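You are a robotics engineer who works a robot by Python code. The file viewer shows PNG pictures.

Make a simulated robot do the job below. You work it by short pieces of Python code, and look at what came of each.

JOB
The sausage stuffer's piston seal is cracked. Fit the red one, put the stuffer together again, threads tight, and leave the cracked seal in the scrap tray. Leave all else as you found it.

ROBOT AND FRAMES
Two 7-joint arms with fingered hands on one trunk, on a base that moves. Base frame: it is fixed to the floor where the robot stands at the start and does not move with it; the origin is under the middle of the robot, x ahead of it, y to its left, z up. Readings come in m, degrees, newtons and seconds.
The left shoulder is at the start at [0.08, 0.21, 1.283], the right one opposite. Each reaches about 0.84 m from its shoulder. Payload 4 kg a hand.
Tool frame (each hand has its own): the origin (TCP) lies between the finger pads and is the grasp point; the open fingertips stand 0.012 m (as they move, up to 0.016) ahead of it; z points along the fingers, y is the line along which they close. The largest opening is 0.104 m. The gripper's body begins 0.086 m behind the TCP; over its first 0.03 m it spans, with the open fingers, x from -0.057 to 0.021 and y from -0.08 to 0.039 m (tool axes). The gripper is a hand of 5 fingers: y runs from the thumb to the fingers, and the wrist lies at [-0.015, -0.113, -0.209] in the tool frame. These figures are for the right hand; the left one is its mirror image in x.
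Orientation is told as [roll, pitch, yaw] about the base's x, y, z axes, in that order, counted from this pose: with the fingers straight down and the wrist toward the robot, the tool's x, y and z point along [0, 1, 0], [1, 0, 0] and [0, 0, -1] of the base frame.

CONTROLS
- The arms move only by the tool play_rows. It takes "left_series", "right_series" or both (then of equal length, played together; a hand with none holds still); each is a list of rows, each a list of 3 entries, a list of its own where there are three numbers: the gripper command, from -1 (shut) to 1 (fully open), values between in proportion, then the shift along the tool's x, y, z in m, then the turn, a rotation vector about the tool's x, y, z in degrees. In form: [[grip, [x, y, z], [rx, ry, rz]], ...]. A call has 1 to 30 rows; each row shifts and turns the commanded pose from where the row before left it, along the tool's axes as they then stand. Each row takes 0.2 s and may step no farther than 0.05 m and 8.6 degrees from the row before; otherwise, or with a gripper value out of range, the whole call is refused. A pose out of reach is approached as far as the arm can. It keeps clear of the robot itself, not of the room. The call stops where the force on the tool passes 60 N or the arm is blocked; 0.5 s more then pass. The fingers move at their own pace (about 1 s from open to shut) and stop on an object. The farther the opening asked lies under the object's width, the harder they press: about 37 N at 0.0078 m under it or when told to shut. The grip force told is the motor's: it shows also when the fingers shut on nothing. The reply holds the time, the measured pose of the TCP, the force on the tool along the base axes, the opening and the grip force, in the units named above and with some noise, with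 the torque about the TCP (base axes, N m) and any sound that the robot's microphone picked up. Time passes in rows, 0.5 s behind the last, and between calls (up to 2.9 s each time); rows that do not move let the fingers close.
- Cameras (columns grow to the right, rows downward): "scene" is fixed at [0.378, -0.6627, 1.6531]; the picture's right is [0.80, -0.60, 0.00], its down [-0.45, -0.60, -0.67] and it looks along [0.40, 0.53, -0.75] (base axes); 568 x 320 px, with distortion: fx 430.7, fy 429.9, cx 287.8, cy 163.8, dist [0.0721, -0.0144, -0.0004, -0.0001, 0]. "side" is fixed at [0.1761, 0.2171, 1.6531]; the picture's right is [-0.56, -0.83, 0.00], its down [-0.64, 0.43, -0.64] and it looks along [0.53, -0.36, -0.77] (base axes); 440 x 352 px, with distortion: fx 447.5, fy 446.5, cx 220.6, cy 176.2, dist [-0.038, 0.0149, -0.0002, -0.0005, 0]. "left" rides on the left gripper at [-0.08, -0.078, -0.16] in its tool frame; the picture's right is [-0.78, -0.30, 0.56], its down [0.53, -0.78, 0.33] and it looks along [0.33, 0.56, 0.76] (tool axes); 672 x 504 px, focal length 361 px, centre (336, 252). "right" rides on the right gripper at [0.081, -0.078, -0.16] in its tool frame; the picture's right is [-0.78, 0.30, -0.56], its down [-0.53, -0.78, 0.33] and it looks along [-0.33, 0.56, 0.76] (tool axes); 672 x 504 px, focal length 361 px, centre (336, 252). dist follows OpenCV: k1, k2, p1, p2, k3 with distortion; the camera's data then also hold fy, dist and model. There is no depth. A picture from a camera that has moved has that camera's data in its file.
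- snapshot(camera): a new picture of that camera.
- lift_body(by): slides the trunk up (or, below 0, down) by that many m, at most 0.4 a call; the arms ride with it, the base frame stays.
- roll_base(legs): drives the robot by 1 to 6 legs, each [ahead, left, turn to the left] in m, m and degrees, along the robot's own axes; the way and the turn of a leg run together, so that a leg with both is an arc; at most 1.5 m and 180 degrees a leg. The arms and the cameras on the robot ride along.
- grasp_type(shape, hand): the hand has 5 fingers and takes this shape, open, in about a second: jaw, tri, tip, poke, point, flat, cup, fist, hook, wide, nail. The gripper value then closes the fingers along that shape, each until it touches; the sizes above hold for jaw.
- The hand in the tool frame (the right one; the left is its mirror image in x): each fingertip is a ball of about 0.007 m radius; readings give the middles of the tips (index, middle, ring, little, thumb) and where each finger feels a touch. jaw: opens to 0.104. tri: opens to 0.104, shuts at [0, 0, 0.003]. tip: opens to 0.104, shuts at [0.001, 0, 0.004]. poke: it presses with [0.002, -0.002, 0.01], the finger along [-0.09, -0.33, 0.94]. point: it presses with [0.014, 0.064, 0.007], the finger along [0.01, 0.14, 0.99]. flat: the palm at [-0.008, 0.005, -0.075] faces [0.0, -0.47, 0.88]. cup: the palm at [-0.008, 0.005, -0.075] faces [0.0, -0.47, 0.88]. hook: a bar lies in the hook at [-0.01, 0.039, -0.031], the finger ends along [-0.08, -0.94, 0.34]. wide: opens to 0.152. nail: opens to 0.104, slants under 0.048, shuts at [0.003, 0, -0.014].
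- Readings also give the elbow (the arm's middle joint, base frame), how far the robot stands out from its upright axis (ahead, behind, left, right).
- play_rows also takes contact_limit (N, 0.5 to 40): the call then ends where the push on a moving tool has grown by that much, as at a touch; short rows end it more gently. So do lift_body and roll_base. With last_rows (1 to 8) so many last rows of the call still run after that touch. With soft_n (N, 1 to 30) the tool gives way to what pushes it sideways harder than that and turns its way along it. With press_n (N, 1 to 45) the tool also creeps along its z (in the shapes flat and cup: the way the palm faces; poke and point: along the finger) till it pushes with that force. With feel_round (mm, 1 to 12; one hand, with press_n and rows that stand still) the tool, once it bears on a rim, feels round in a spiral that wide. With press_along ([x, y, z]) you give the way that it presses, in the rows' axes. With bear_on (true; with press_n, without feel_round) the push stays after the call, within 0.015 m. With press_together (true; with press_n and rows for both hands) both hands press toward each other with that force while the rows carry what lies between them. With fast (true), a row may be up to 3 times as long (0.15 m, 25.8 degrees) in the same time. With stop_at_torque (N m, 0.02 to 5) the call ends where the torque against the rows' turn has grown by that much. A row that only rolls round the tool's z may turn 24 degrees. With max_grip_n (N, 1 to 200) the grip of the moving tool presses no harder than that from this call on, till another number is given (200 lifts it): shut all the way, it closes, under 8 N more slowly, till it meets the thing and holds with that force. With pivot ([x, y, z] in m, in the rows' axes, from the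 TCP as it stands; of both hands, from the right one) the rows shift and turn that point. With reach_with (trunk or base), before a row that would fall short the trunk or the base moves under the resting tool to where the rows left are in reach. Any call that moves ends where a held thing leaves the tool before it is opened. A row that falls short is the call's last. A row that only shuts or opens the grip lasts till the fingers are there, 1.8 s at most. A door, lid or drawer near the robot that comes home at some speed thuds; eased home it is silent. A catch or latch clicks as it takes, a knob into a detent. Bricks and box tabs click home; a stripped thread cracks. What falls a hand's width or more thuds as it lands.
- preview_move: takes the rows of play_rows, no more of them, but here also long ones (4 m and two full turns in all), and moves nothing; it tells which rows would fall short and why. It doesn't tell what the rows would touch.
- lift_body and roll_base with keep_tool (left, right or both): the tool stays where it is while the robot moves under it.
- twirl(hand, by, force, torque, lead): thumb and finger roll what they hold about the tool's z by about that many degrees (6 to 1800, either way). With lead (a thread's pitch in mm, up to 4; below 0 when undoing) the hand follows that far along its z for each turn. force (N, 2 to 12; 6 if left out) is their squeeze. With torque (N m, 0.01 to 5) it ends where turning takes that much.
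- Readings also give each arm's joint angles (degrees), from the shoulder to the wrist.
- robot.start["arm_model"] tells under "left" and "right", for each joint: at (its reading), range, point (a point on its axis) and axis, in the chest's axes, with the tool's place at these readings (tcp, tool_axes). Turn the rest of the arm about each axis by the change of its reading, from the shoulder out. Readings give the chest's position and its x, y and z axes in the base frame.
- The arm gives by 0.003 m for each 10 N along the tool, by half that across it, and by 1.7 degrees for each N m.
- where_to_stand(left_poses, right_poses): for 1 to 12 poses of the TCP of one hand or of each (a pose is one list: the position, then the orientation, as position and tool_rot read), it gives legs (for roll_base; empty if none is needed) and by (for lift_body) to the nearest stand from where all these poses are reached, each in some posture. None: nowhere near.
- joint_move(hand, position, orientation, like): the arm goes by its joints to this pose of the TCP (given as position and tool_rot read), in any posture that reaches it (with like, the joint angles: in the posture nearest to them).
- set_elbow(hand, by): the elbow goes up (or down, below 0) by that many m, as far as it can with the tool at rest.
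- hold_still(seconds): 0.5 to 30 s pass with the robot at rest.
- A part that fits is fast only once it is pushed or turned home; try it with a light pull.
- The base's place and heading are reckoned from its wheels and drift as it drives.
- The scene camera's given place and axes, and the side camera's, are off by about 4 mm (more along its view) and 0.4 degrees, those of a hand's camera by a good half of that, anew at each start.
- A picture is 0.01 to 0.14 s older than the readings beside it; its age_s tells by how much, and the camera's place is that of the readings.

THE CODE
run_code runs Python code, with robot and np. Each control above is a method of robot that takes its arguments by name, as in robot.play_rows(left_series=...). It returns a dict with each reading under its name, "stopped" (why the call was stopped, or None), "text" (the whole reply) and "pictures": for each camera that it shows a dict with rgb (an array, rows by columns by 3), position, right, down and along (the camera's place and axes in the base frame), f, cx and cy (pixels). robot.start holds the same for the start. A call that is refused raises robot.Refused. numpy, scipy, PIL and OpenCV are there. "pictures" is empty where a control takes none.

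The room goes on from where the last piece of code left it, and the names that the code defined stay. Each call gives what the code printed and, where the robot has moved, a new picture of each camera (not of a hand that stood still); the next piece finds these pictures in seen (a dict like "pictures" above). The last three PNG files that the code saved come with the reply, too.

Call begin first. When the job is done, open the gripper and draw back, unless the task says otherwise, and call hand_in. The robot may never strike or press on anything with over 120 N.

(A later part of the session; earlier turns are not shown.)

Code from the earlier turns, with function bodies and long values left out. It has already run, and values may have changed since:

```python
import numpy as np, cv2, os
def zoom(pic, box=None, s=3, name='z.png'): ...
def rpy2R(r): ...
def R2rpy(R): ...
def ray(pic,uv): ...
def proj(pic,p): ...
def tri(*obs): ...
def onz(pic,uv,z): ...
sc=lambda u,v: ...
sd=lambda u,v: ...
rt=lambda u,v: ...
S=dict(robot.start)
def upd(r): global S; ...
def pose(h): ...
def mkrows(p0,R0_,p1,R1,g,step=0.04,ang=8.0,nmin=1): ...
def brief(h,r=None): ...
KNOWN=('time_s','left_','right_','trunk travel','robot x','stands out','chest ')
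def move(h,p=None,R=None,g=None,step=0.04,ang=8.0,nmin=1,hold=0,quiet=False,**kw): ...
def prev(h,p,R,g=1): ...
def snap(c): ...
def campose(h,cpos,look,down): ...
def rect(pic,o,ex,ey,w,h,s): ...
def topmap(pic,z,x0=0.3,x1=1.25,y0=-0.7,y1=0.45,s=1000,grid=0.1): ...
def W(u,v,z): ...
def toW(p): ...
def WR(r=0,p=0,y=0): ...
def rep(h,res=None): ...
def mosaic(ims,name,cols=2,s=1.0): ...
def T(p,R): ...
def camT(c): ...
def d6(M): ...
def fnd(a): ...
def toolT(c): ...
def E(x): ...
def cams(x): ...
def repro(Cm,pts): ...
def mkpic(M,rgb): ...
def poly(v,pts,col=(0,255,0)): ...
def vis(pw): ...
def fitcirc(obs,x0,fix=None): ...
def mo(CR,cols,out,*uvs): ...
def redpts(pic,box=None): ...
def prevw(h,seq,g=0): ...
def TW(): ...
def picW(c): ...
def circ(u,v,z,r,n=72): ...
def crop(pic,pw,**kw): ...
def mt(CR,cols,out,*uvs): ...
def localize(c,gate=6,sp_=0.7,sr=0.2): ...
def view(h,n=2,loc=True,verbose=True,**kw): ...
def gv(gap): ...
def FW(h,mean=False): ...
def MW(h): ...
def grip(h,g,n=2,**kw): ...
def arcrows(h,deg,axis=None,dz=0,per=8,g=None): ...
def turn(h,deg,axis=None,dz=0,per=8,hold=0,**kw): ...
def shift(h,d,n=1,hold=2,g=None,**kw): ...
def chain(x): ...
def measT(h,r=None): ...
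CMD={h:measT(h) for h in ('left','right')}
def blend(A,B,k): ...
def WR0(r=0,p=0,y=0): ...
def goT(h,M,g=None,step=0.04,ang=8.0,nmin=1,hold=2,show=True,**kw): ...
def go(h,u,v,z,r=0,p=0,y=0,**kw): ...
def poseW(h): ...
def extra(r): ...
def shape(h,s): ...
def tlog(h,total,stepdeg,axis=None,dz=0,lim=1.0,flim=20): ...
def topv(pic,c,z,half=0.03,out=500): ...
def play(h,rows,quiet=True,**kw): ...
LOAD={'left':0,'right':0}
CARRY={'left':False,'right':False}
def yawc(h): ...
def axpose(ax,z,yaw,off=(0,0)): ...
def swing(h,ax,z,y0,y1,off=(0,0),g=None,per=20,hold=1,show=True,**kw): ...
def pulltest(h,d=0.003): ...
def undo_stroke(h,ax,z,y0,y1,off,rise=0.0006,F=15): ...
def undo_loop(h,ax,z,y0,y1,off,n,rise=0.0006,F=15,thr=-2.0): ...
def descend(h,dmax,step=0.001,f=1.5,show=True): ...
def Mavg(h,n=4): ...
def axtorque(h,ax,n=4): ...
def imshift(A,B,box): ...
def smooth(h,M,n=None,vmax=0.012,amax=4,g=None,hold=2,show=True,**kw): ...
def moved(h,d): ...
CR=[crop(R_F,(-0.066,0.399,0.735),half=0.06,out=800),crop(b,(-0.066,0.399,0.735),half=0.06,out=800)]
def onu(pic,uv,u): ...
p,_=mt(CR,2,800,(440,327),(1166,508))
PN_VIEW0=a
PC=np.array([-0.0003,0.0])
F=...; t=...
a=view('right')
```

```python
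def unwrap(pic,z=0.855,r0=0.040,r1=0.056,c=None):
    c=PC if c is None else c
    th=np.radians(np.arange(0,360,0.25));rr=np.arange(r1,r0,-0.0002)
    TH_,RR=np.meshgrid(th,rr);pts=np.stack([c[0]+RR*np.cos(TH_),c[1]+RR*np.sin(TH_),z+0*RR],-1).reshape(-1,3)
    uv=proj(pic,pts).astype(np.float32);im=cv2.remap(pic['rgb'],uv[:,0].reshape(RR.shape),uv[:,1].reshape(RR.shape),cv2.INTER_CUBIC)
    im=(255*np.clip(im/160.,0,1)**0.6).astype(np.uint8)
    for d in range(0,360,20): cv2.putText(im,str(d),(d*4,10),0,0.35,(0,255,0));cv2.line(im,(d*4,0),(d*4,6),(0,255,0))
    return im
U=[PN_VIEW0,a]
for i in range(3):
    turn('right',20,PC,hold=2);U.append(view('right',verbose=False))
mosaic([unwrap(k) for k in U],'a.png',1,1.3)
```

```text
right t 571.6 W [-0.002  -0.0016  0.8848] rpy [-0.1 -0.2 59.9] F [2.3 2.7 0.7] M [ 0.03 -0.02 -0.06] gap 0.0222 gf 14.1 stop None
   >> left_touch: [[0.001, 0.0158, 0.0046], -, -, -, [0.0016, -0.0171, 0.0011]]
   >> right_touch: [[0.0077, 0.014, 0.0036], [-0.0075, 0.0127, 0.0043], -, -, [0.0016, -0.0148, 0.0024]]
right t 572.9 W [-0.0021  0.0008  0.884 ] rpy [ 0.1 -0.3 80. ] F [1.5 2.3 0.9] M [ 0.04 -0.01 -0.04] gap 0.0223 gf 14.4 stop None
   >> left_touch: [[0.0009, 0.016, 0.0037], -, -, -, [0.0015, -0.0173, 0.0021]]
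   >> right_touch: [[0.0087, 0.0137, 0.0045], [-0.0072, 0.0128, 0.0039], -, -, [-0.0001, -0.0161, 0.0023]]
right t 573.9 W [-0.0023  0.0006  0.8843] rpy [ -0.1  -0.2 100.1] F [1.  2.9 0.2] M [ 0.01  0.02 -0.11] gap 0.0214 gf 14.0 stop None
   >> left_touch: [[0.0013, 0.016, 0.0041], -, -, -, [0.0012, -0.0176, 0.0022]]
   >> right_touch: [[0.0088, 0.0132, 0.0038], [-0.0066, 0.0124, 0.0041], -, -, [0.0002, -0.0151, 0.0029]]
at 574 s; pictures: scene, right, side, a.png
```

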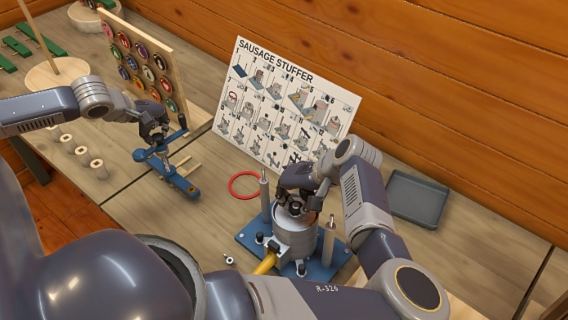

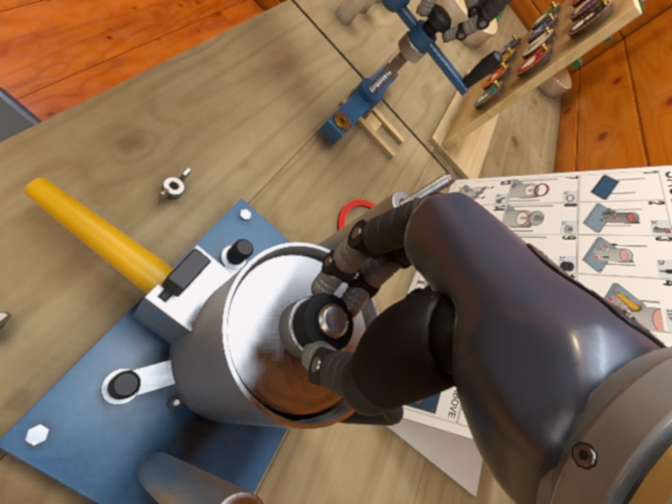

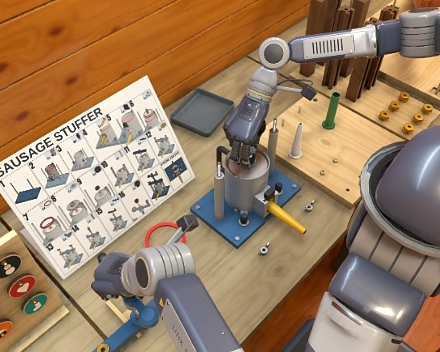

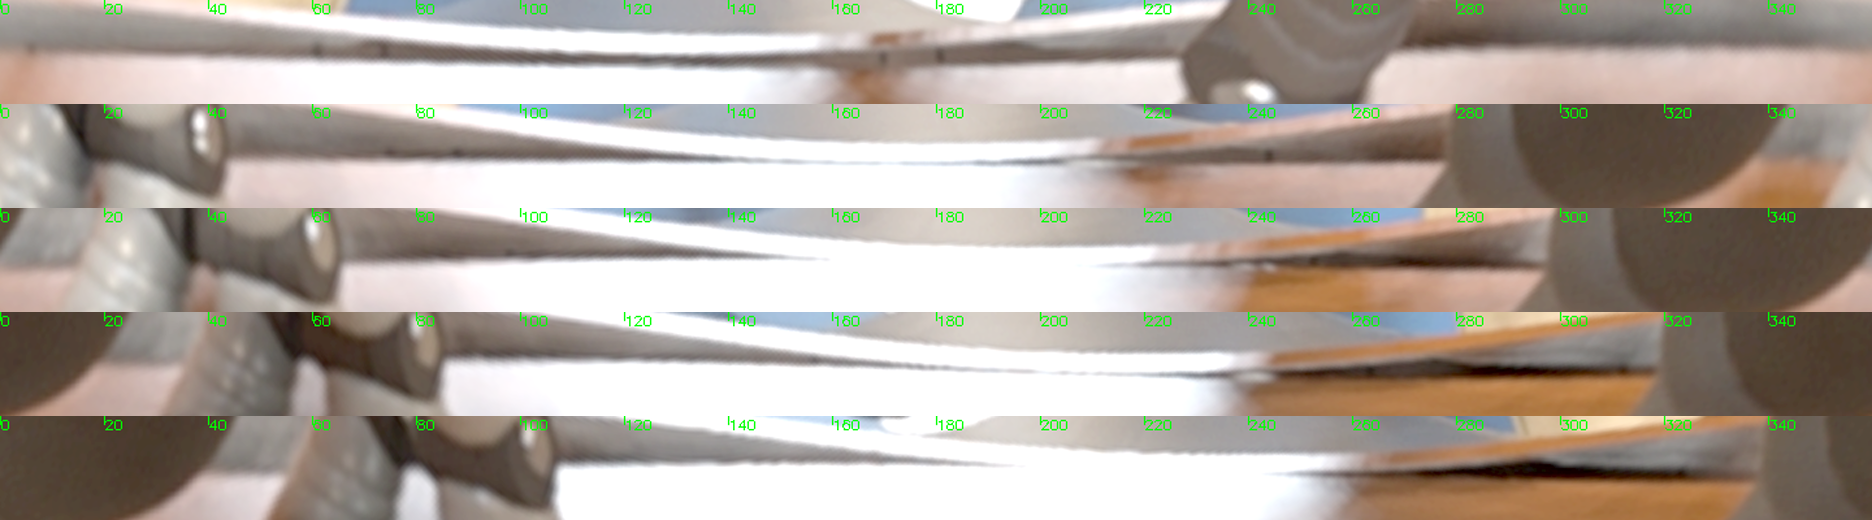

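```python
def extra(r):
    for l in r['text'].split('\n'):
        if 'joints allow' in l or (l.startswith('left_touch') and QUIETL): continue
        if l.strip() and (not l.startswith(KNOWN) or 'touch' in l.split(':')[0]): print('   >>',l)
QUIETL=True
print(axtorque('right',PC,4))
play('right',arcrows('right',-4,PC));print('back',axtorque('right',PC,4))
play('right',arcrows('right',-8,PC));print('back',axtorque('right',PC,4))
shift('right',[0,0,-0.004],n=2)
for i in range(6):
    play('right',arcrows('right',6,PC))
    t,F=axtorque('right',PC,3);print(round(R2rpy(measT('right')[:3,:3])[2],1),round(t,3),F.round(1),S['right_gripper_force'],S['right_finger_gap'],measT('right')[2,3].round(4))
extra(S)
U2=[view('right',verbose=False)]
mosaic([unwrap(k) for k in U[-1:]+U2],'a.png',1,1.3)
```

```text
(np.float64(-0.05288292077662321), array([ 0.537 ,  2.5746, -0.0675]))
back (np.float64(0.036722624040011934), array([1.5864, 1.5235, 0.0225]))
back (np.float64(0.04770510439310143), array([2.2371, 2.5404, 0.135 ]))
right t 582.2 W [ 0.0004 -0.0018  0.8846] rpy [-0.1 -0.3 88.1] F [1.7 3.2 5.3] M [0.   0.   0.02] gap 0.0222 gf 13.7 stop None
   >> right_touch: [[0.0066, 0.0134, 0.004], [-0.0072, 0.0121, 0.0036], -, -, [0.0007, -0.0159, 0.0028]]
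93.9 -0.066 [1.4 1.8 6.7] 14.3 0.0216 0.8845
99.6 -0.081 [0.9 1.3 7.1] 13.9 0.0217 0.8842
105.7 -0.046 [0.8 3.1 6.7] 13.9 0.0217 0.8842
112.2 -0.06 [0.  2.5 7. ] 13.9 0.022 0.8841
117.9 -0.07 [0.7 2.4 6.7] 13.8 0.0216 0.8844
123.9 -0.084 [-0.6  1.1  7.4] 14.3 0.0214 0.8842
   >> right_touch: [[0.0075, 0.0128, 0.0032], [-0.0059, 0.0137, 0.0066], -, -, [-0.0001, -0.0151, 0.0026]]
at 595 s; pictures: scene, right, side, a.png
```

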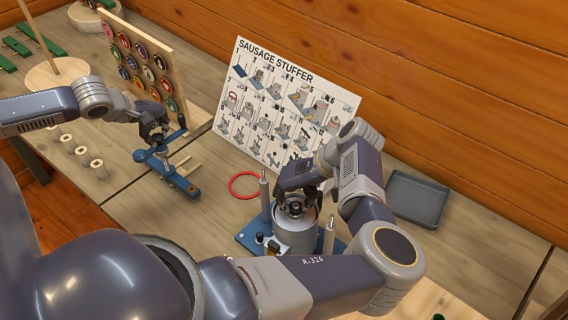

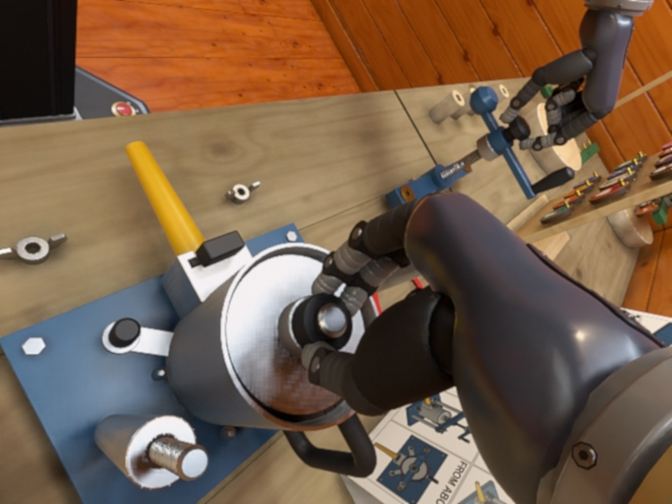

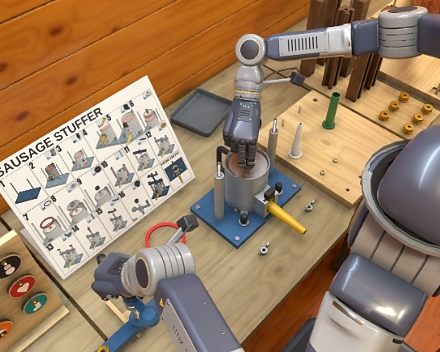

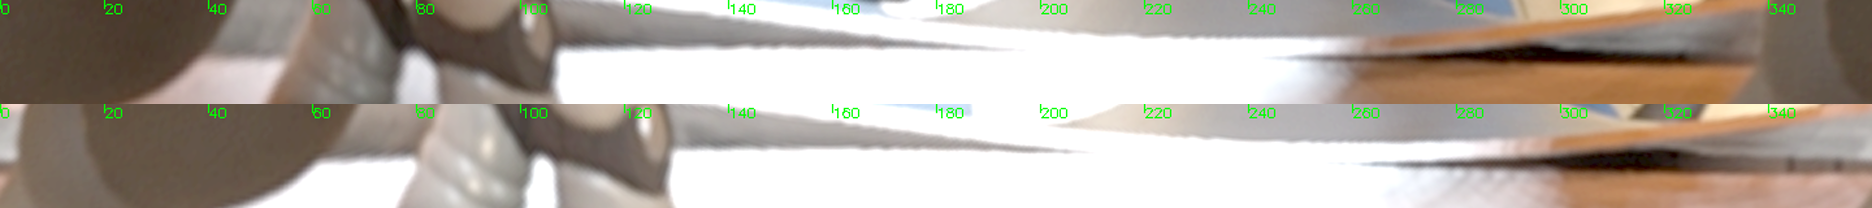

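```python
shift('right',[0,0,0.004],n=2)
OFFP=(0,0.0015)
swing('right',PC,0.8843,124,170,OFFP,per=10)
for k in range(2):
    play('right',[[gv(0.045),[0,0,0],[0,0,0]]]*2)
    swing('right',PC,0.8843,170,-30,OFFP,show=False)
    play('right',[[-1,[0,0,0],[0,0,0]]]*3,max_grip_n=14)
    swing('right',PC,0.8848,-30,170,OFFP,per=12)
play('right',[[gv(0.05),[0,0,0],[0,0,0]]]*2)
swing('right',PC,0.90,170,0,OFFP,show=False)
go('right',0,0,0.921,0,0,0)
a=view('right')
mosaic([crop(k,(0,0,0.88),half=0.03,out=600,draw=[circ(0,0,0.8868,0.0155)]) for k in (PN_VIEW0,a)],'a.png',2)
mosaic([unwrap(k) for k in (PN_VIEW0,a)],'b.png',1,1.3)
```

```text
right t 596.5 W [-0.0008 -0.0001  0.8841] rpy [ -0.4  -0.5 123.9] F [-1.1  2.3  0. ] M [ 0.07  0.01 -0.04] gap 0.0221 gf 13.4 stop None
   >> right_touch: [[0.0079, 0.0122, 0.0036], [-0.0059, 0.0125, 0.0054], -, -, [-0.0003, -0.0155, 0.0022]]
right t 598.2 W [0.0008 0.0009 0.8845] rpy [ -0.2   0.  169.9] F [-2.5  2.6 -0.3] M [ 0.04  0.03 -0.11] gap 0.0218 gf 14.1 stop None
   >> right_touch: [[0.008, 0.0146, 0.0039], [-0.0056, 0.0125, 0.0054], -, -, [-0.0007, -0.0135, 0.0035]]
right t 608.9 W [ 0.0001 -0.0011  0.8855] rpy [ -0.1  -0.1 169.9] F [ 1.1 -1.5  0.9] M [ 0.01  0.01 -0.07] gap 0.0234 gf 14.1 stop None
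   >> right_touch: [[0.007, 0.013, 0.0035], [-0.0077, 0.015, 0.0037], -, -, [-0.0016, -0.0133, 0.0024]]
right t 619.8 W [0.0007 0.0011 0.8828] rpy [ -0.1  -0.4 170. ] F [-0.4  0.6 -0.7] M [ 0.04  0.02 -0.05] gap 0.0218 gf 11.5 stop None
   >> right_touch: [[0.0074, 0.0149, 0.0035], [-0.0055, 0.0135, 0.0049], -, -, [-0.0015, -0.0151, 0.0021]]
right t 624.7 W [-0.0011 -0.0006  0.9197] rpy [-0.1 -0.1  0.1] F [-0.2 -0.1  0.7] M [-0.01  0.02 -0.03] gap 0.0496 gf 0.0 stop None
  loc right n 83 tool W [0.     0.0001 0.9199] rpy [-0.07 -0.12 -0.04] corr mm [0.6 0.5 0.1]
at 625 s; pictures: scene, right, side, a.png, b.png
```

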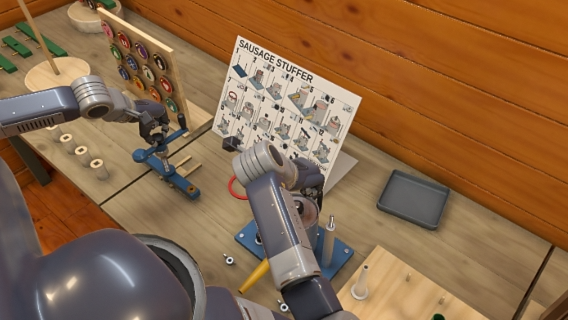

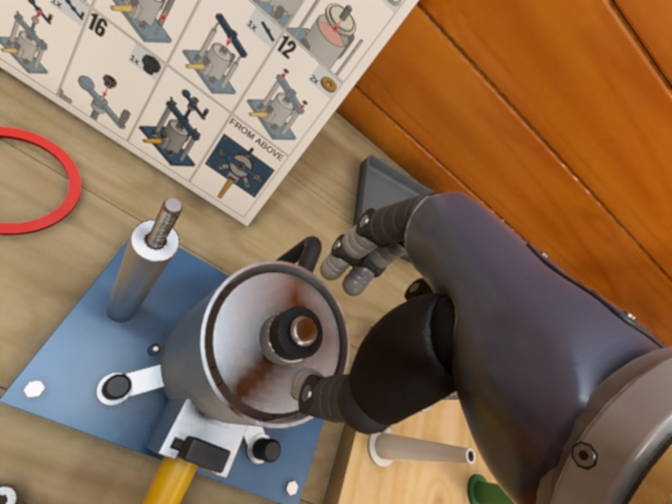

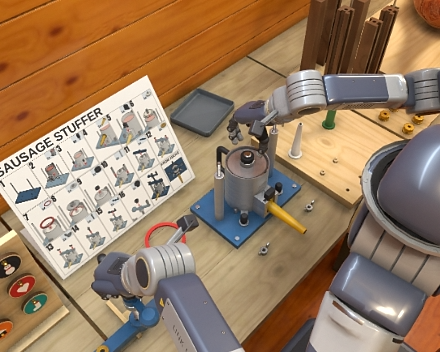

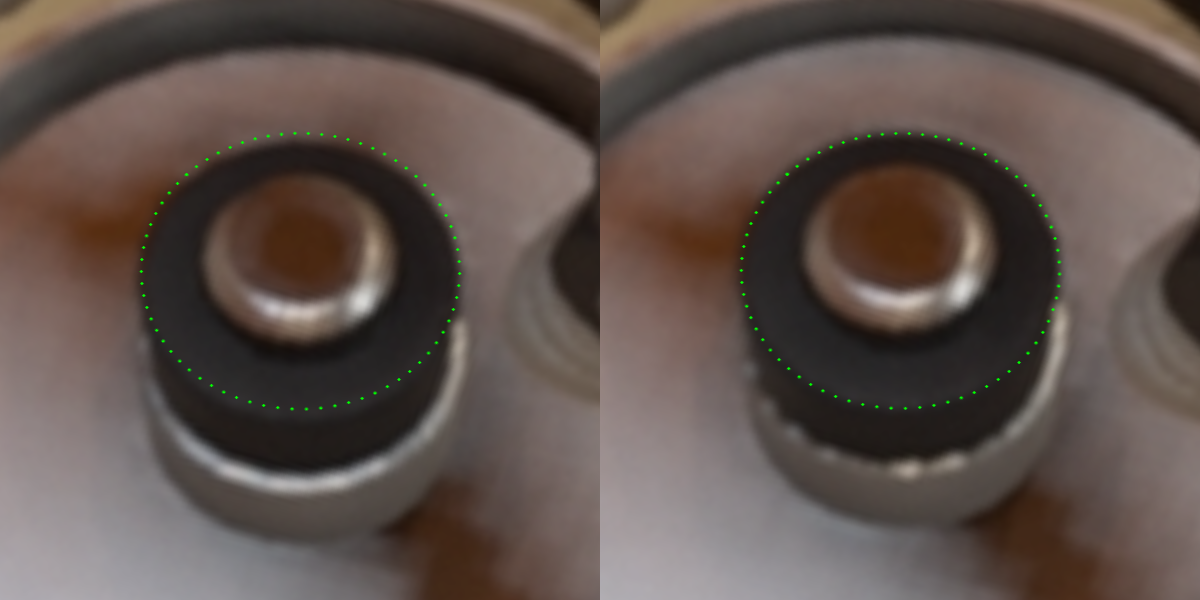

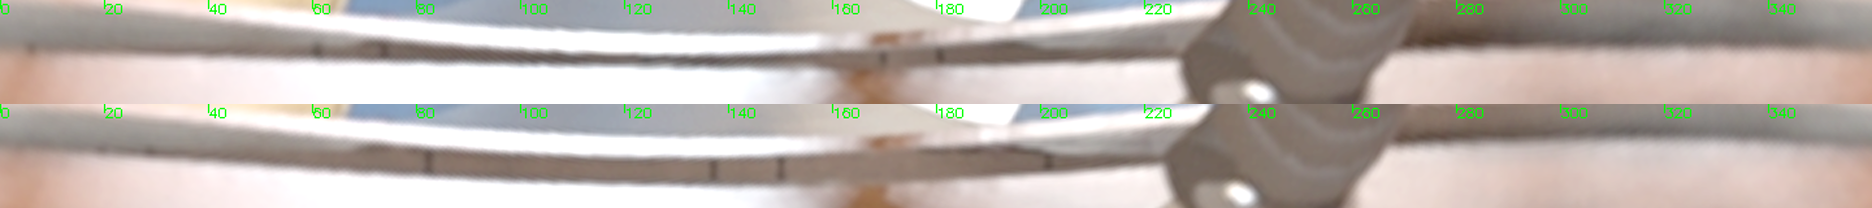

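```python
go('right',PC[0]-0.0015,PC[1],0.884,0,0,0,step=0.01,contact_limit=5)
grip('right',-1,n=4,max_grip_n=14);print(S['right_fingertips'])
PIS_VIEW0=view('right');PIS_GRIP=CMD['right'].copy()
for i in range(6):
    f=pulltest('right',0.002)
    if f<-9: break
a=view('right')
mosaic([crop(k,(0,0,0.87),half=0.065,out=700) for k in (PIS_VIEW0,a)],'a.png',2)
```

```text
right t 626.7 W [-0.0037 -0.0009  0.8831] rpy [ 0.  -0.1  0.1] F [-0.2  0.   0.3] M [ 0.01  0.02 -0.01] gap 0.0496 gf 0.1 stop None
right t 628.8 W [-0.0033 -0.0007  0.8831] rpy [ 0.  -0.1  0.1] F [1.7 0.3 0.8] M [0.   0.02 0.02] gap 0.0234 gf 10.0 stop None
   >> right_touch: [[0.006, 0.0142, 0.0045], [-0.0067, 0.0142, 0.0034], -, -, [-0.001, -0.0136, 0.003]]
[[0.0087, 0.0174, 0.0035], [-0.0086, 0.0199, 0.0047], [-0.0251, -0.0065, -0.0634], [-0.036, -0.0061, -0.0685], [0.0, -0.0186, 0.0036]]
  loc right n 54 tool W [-0.0025  0.0001  0.8829] rpy [-0.07 -0.07 -0.09] corr mm [ 0.6 -0.1 -0.7]
  pull 0.002 Fmean [-0.   0.2 -1.7] z 0.8831 -> 0.8847 gap 0.0226 
  pull 0.002 Fmean [ 0.3 -0.1 -2.3] z 0.8847 -> 0.887 gap 0.0225 
  pull 0.002 Fmean [ 0.3 -0.4 -2.7] z 0.887 -> 0.8887 gap 0.0225 
  pull 0.002 Fmean [-0.1 -0.1 -2.3] z 0.8887 -> 0.89 gap 0.0225 
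  pull 0.002 Fmean [ 0.3  0.1 -2.5] z 0.89 -> 0.8931 gap 0.0225 
  pull 0.002 Fmean [ 0.  -0.2 -2.6] z 0.8931 -> 0.895 gap 0.0225 
  loc right n 63 tool W [-0.0018  0.0006  0.8952] rpy [-0.04 -0.14 -0.03] corr mm [ 0.4 -0.3 -0.1]
at 636 s; pictures: scene, right, side, a.png
```

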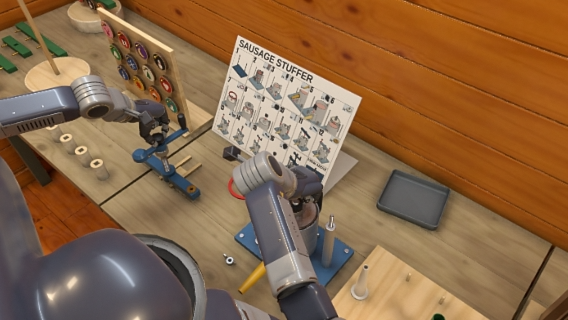

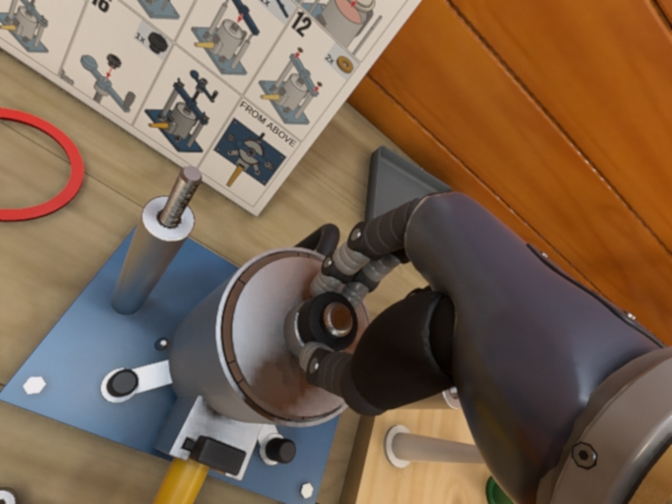

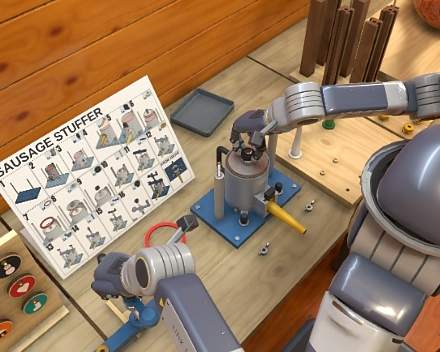

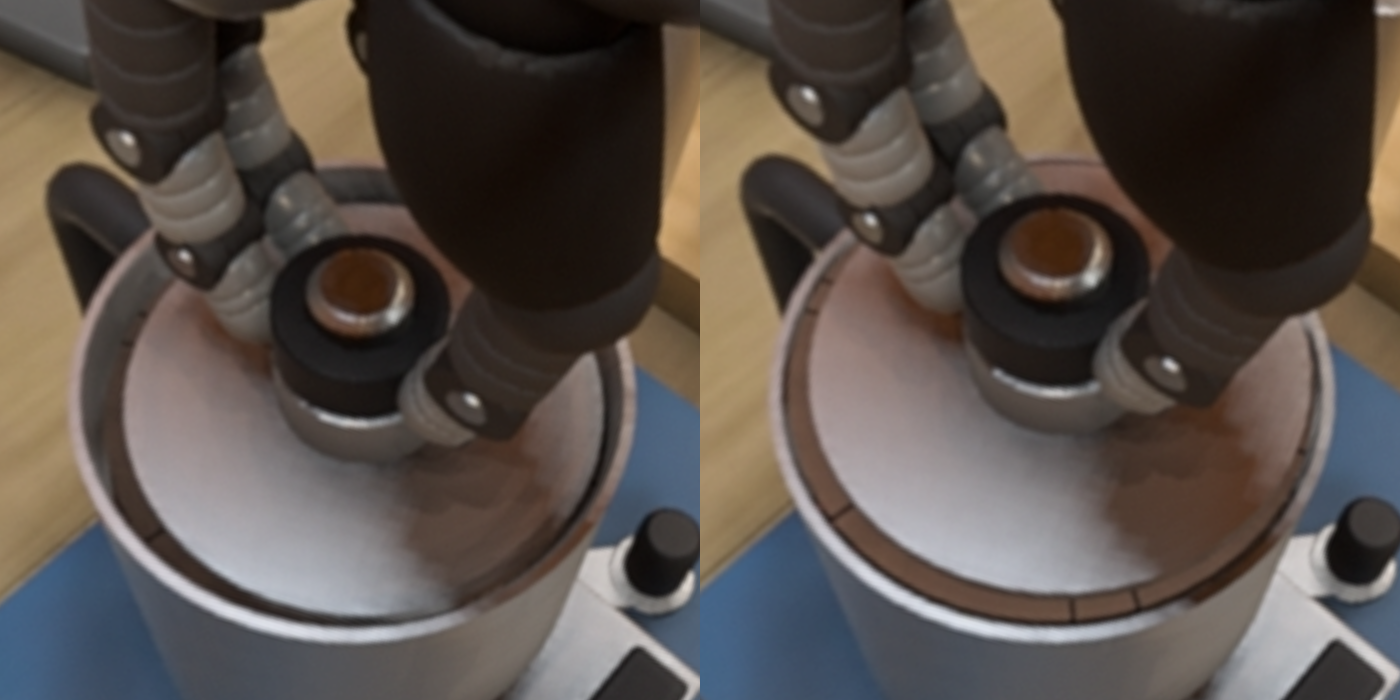

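```python
LOAD['right']=2.4;CARRY['right']=True
PIS_UP=[a]
for d in (0.008,0.008,0.02):
    smooth('right',moved('right',[0,0,d]),vmax=0.003,contact_limit=4);PIS_UP.append(view('right'))
PIS_TOP=CMD['right'].copy()
smooth('right',moved('right',[-0.15,0,0.005]),vmax=0.02,show=False)
MEAT=view('right')
smooth('right',T([-0.15,0.19,0.90],WR0(0,0,20)),vmax=0.02)
a=view('right')
mosaic([crop(k,k['tool'][:3,3]-[0,0,0.025],half=0.07,out=600) for k in (PIS_UP[2],PIS_UP[3],a)]+[crop(MEAT,(0,0,0.86),half=0.07,out=600)],'a.png',2)
```

```text
right t 637.4 W [-0.0042  0.0006  0.9032] rpy [-0.1 -0.1  0.1] F [ 0.2  0.5 -2.2] M [0.01 0.05 0.02] gap 0.0225 gf 14.3 stop None
   >> right_touch: [[0.0069, 0.0142, 0.0039], [-0.0071, 0.0152, 0.0042], -, -, [-0.0017, -0.0142, 0.0038]]
  loc right n 67 tool W [-0.0025  0.0001  0.9032] rpy [-0.06 -0.15 -0.08] corr mm [ 1.1 -0.1 -0.9]
right t 639.0 W [-0.0037  0.0005  0.9117] rpy [-0.1  0.   0.1] F [-0.4  0.5 -3.3] M [0.03 0.03 0.01] gap 0.0225 gf 14.2 stop None
   >> right_touch: [[0.0069, 0.0138, 0.0041], [-0.0069, 0.0155, 0.0045], -, -, [-0.0014, -0.0139, 0.003]]
  loc right n 72 tool W [-0.0024  0.0003  0.9121] rpy [-0.11 -0.04 -0.09] corr mm [ 0.6 -0.4 -0.4]
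right t 641.8 W [-0.0021 -0.001   0.9319] rpy [-0.1  0.   0.1] F [ 0.6  0.2 -2.9] M [-0.01  0.02  0.02] gap 0.0226 gf 14.1 stop None
   >> right_touch: [[0.0075, 0.0141, 0.0035], [-0.0078, 0.015, 0.0043], -, -, [-0.0011, -0.014, 0.0034]]
  loc right n 84 tool W [-0.0012 -0.      0.9316] rpy [-0.05  0.01  0.01] corr mm [ 0.4  0.4 -0.3]
  loc right n 58 tool W [-0.152   0.0001  0.9365] rpy [-0.09 -0.12 -0.03] corr mm [ 1.2 -0.6 -0.3]
right t 648.4 W [-0.1492  0.1913  0.9   ] rpy [ 0.  -0.2 19.8] F [ 0.2 -0.8 -2.1] M [-0.05 -0.02  0.02] gap 0.0226 gf 13.7 stop None
   >> right_touch: [[0.0068, 0.0126, 0.0036], [-0.0073, 0.0151, 0.0037], -, -, [-0.0004, -0.0142, 0.0027]]
  loc right n 197 tool W [-0.1482  0.1908  0.9003] rpy [ 0.07 -0.15 19.79] corr mm [ 0.9  0.2 -0.5]
at 648 s; pictures: scene, right, side, a.png
```

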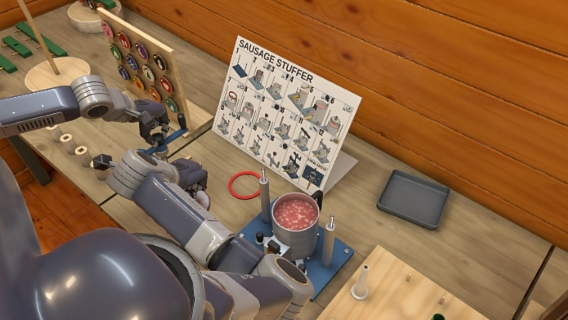

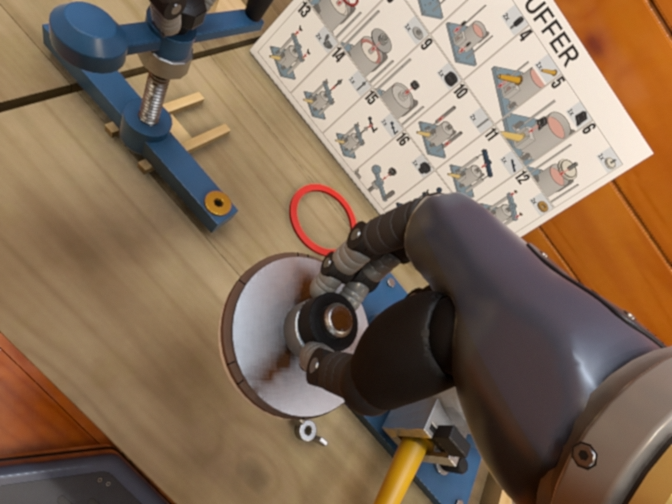

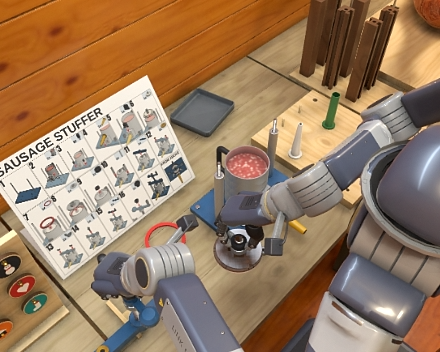

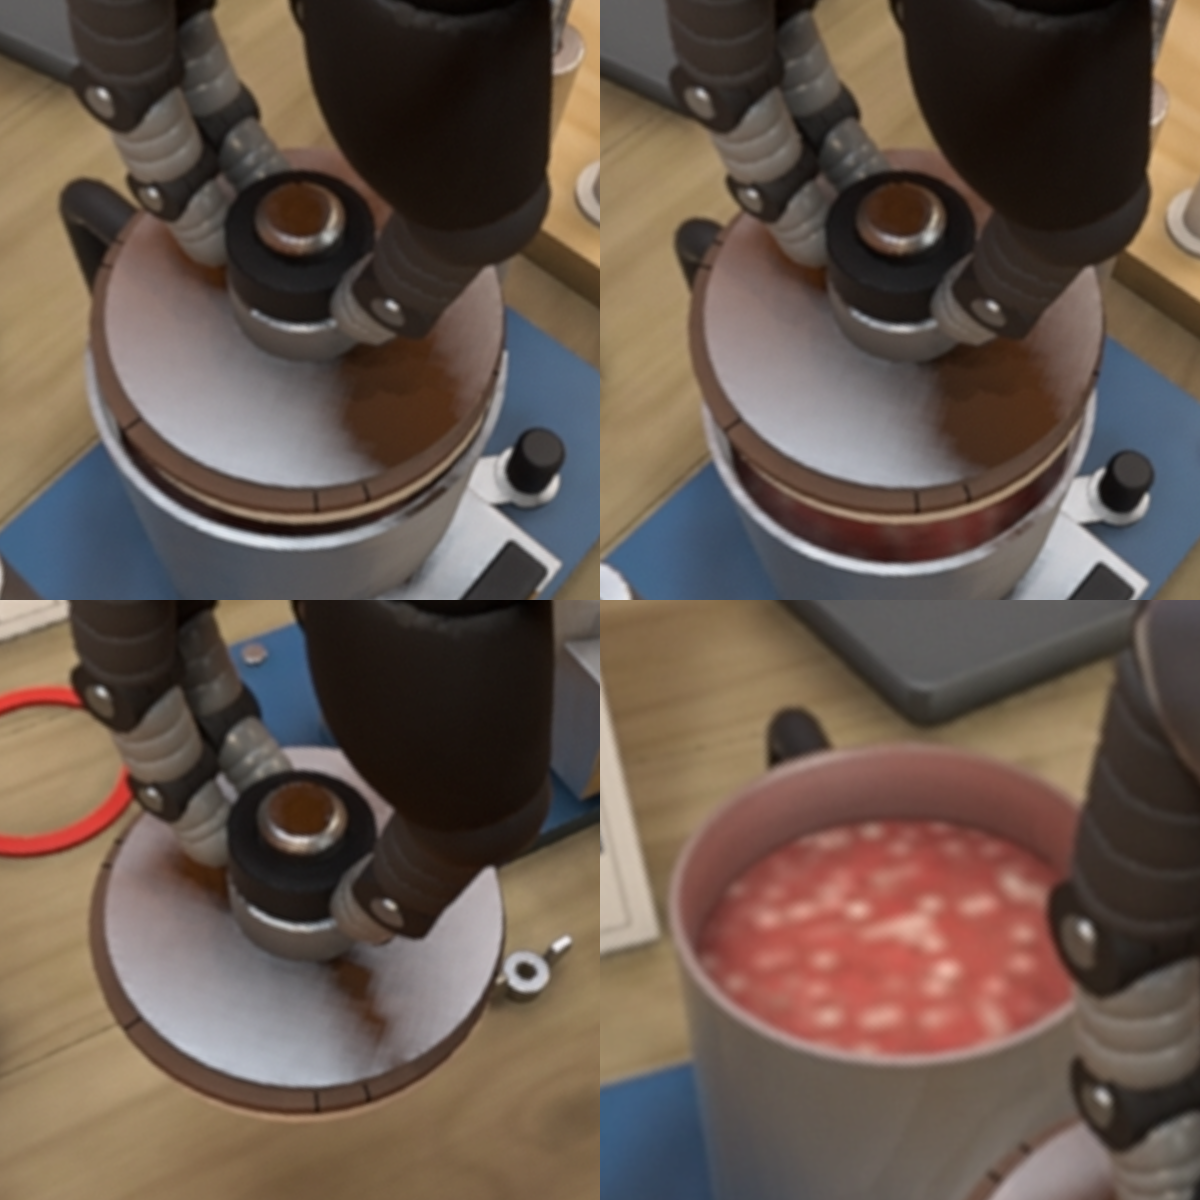

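```python
smooth('right',T([-0.15,0.19,0.775],WR0(0,0,20)),vmax=0.012,contact_limit=5)
for i in range(25):
    play('right',[[-1,[0,0,0.001],[0,0,0]]]+[[-1,[0,0,0],[0,0,0]]]*3)
    F=FW('right',True)
    if F[2]>-1.6: print(CMD['right'][2,3].round(4),measT('right')[2,3].round(4),F.round(1))
    if F[2]>0: break
LOAD['right']=0;CARRY['right']=False
a=view('right');ss=picW(snap('side'))
mosaic([crop(a,(-0.15,0.19,0.735),half=0.07,out=700),crop(ss,(-0.15,0.19,0.735),half=0.1,out=700)],'a.png',2)
```

```text
right t 654.5 W [-0.1495  0.1908  0.7755] rpy [ 0.2  0.  19.9] F [ 1.  -0.4 -2. ] M [0.   0.01 0.  ] gap 0.0226 gf 14.2 stop None
   >> right_touch: [[0.0074, 0.0127, 0.0042], [-0.0076, 0.0148, 0.0042], -, -, [-0.0009, -0.014, 0.0033]]
0.7595 0.7614 [-0.2 -0.3  0.7]
  loc right n 92 tool W [-0.1483  0.1907  0.7616] rpy [ 0.14  0.06 19.81] corr mm [ 1.2 -0.   0.2]
at 670 s; pictures: scene, right, side, a.png
```

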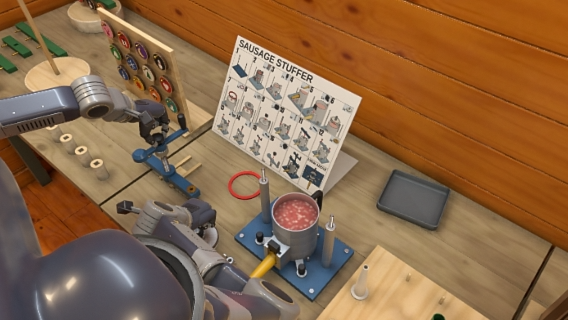

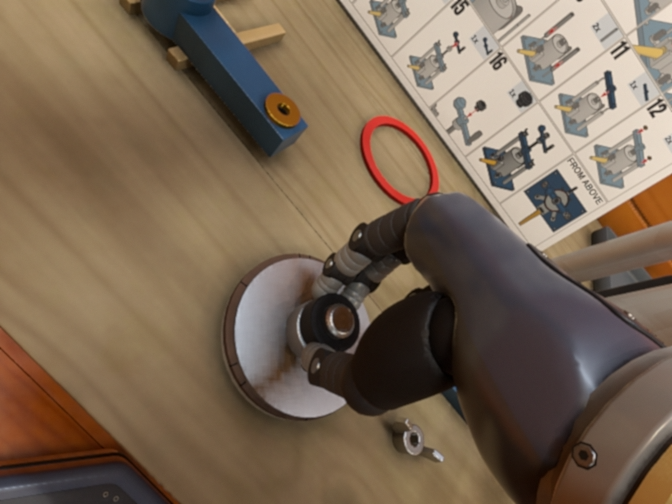

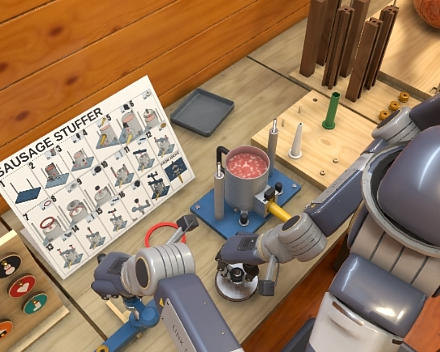

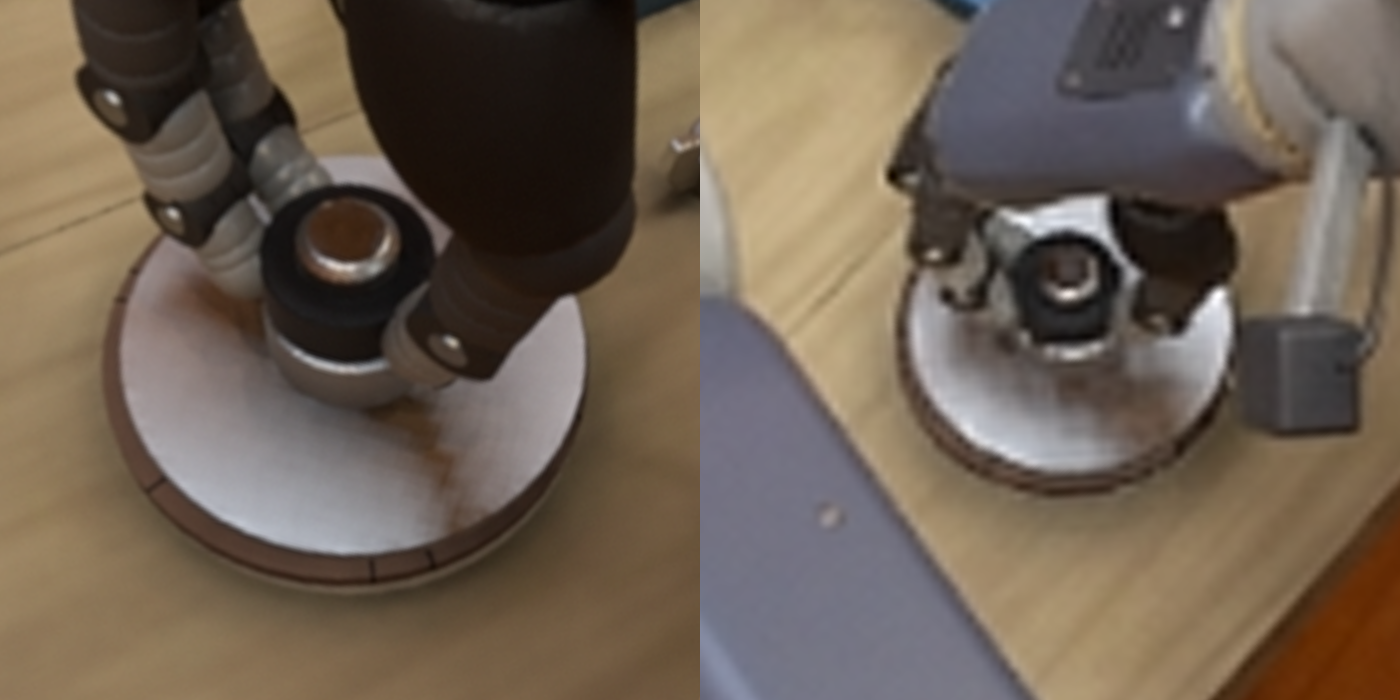

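```python
PA=(CMD['right']@np.array([0,0.002,0,1]))[:2];print(PA)
U=[a]
shift('right',[0,0,-0.004],n=2)
for i in range(10):
    play('right',arcrows('right',4,PA))
    t,F=axtorque('right',PA,3);print(round(R2rpy(measT('right')[:3,:3])[2],1),round(t,3),F.round(1),S['right_gripper_force'],S['right_finger_gap'],measT('right')[2,3].round(4))
    if np.linalg.norm(F[:2])>7: break
extra(S)
U.append(view('right'))
mosaic([unwrap(k,z=0.7335,c=(-0.1465,0.1915)) for k in U],'a.png',1,1.3)
```

```text
[-0.148   0.1914]
right t 670.5 W [-0.15    0.1908  0.7598] rpy [ 0.1 -0.3 19.8] F [-0.2 -1.   9.9] M [-0.   -0.02  0.02] gap 0.0224 gf 14.2 stop None
   >> right_touch: [[0.0052, 0.0129, 0.004], [-0.008, 0.0144, 0.0023], -, -, [-0.0022, -0.0142, 0.0033]]
23.6 -0.034 [-0.5 -1.5  8. ] 14.1 0.0226 0.76
27.9 -0.051 [ 0.  -1.   7.7] 13.3 0.0224 0.76
31.6 -0.067 [-0.4 -0.   7.2] 13.4 0.0234 0.7596
35.9 -0.034 [-0.4  0.   7.3] 14.0 0.0236 0.7595
39.6 -0.054 [-0.8 -0.2  7.5] 14.0 0.0237 0.7593
43.5 -0.057 [-0.7 -0.1  7.6] 13.8 0.0237 0.7592
47.9 -0.051 [-1.1  0.2  7.4] 14.1 0.0237 0.7591
51.9 -0.061 [-0.7  0.1  7.5] 14.5 0.0237 0.7591
55.7 -0.047 [-0.5 -0.8  7.8] 14.1 0.0226 0.7592
59.8 -0.064 [-0.7 -0.3  7.2] 13.4 0.0225 0.7592
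   >> right_touch: [[0.0065, 0.0135, 0.0035], [-0.0085, 0.0148, 0.0042], -, -, [-0.0013, -0.0142, 0.0027]]
  loc right n 26 tool W [-0.1482  0.1901  0.759 ] rpy [ 0.18 -0.19 59.84] corr mm [0.2 0.1 0.1]
at 691 s; pictures: scene, right, side, a.png
```

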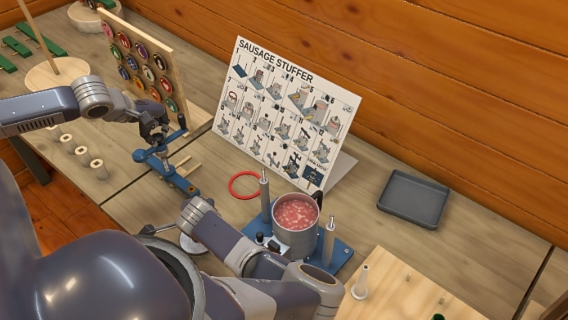

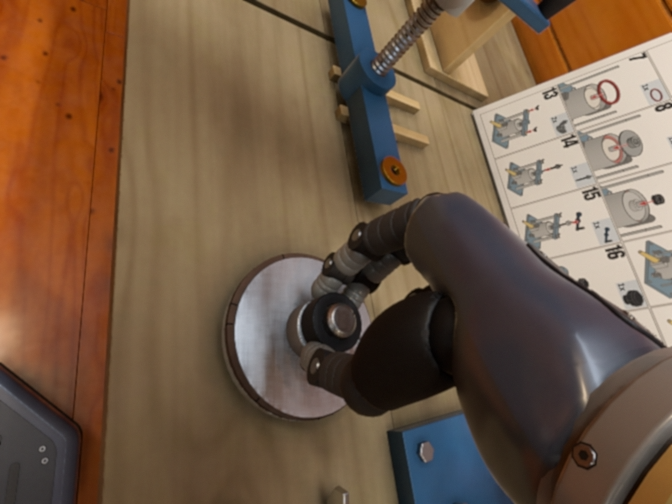

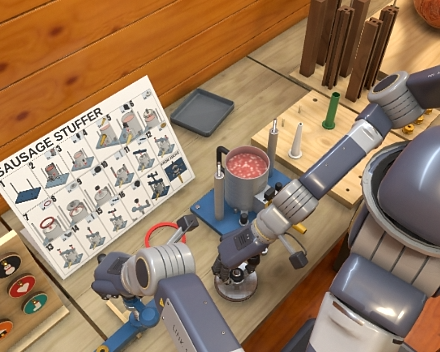

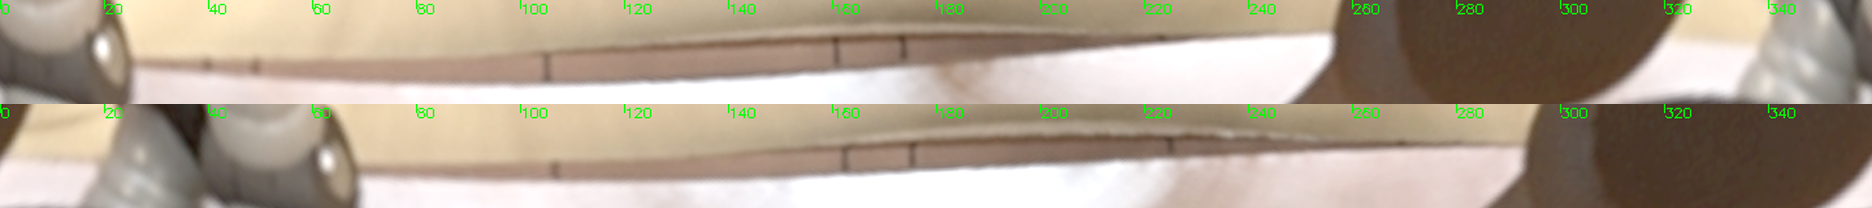

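```python
PA=np.array([-0.1480,0.1914]);OFFP=(0,0.002)
def pn_stroke(z,y0,y1,press=0.002,rise=0.0006,F=14):
    play('right',[[gv(0.045),[0,0,0],[0,0,0]]]*2)
    swing('right',PA,z,y1,y0,OFFP,show=False)
    a=view('right',verbose=False)
    play('right',[[-1,[0,0,0],[0,0,0]]]*3,max_grip_n=F)
    play('right',[[-1,[0,0,press],[0,0,0]]])
    swing('right',PA,z-press+rise,y0,y1,OFFP,per=12,show=False)
    print('  F',FW('right').round(1),'Mz',MW('right')[2].round(2),'z',measT('right')[2,3].round(4),S['stopped'] or '',[l for l in S['text'].split('\n') if 'reach' in l or 'sound' in l])
    return a
print(toW(S['right_elbow']))
prevw('right',[(PA[0],PA[1],0.76,0,0,y) for y in (80,100,120,140)])
prevw('right',[(PA[0],PA[1],0.76,0,0,y) for y in (40,20,0,-20,-40)])
swing('right',PA,0.758,60,110,OFFP,per=10);print(toW(S['right_elbow']))
IMS=[pn_stroke(0.7612+0.0006*k,0,110) for k in range(3)]
mosaic([crop(k,(PA[0],PA[1],0.755),half=0.03,out=500) for k in IMS],'a.png',3)
mosaic([unwrap(k,z=0.7335,c=PA) for k in IMS],'b.png',1,1.3)
```

```text
[-0.2202 -0.2028  1.0591]
[1, 2, 3, 4] every row is in reach
right fingertips at the last pose, as now bent (base frame): [[0.517, -0.06, 0.752], [0.524, -0.043, 0.752], [0.553, -0.04, 0.822], [0.559, -0.029, 0.827], [0.554, -0.069, 0.753]]
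[1, 2, 3, 4, 5] every row is in reach
right fingertips at the last pose, as now bent (base frame): [[0.556, -0.06, 0.752], [0.549, -0.077, 0.752], [0.521, -0.079, 0.822], [0.515, -0.09, 0.827], [0.52, -0.051, 0.753]]
right t 693.1 W [-0.1474  0.1901  0.7586] rpy [  0.    0.  109.8] F [-0.4  0.5  2.3] M [ 0.03 -0.01 -0.06] gap 0.0226 gf 14.5 stop None
   >> right_touch: [[0.007, 0.0128, 0.0043], [-0.0078, 0.0149, 0.0038], -, -, [-0.0013, -0.014, 0.0021]]
[-0.1679 -0.1671  1.1137]
  F [0.9 0.8 2.3] Mz -0.05 z 0.7603  []
  F [0.4 0.7 1.9] Mz -0.06 z 0.7607  []
  F [-0.2 -0.9  2.5] Mz -0.08 z 0.7613  []
at 723 s; pictures: scene, right, side, a.png, b.png
```

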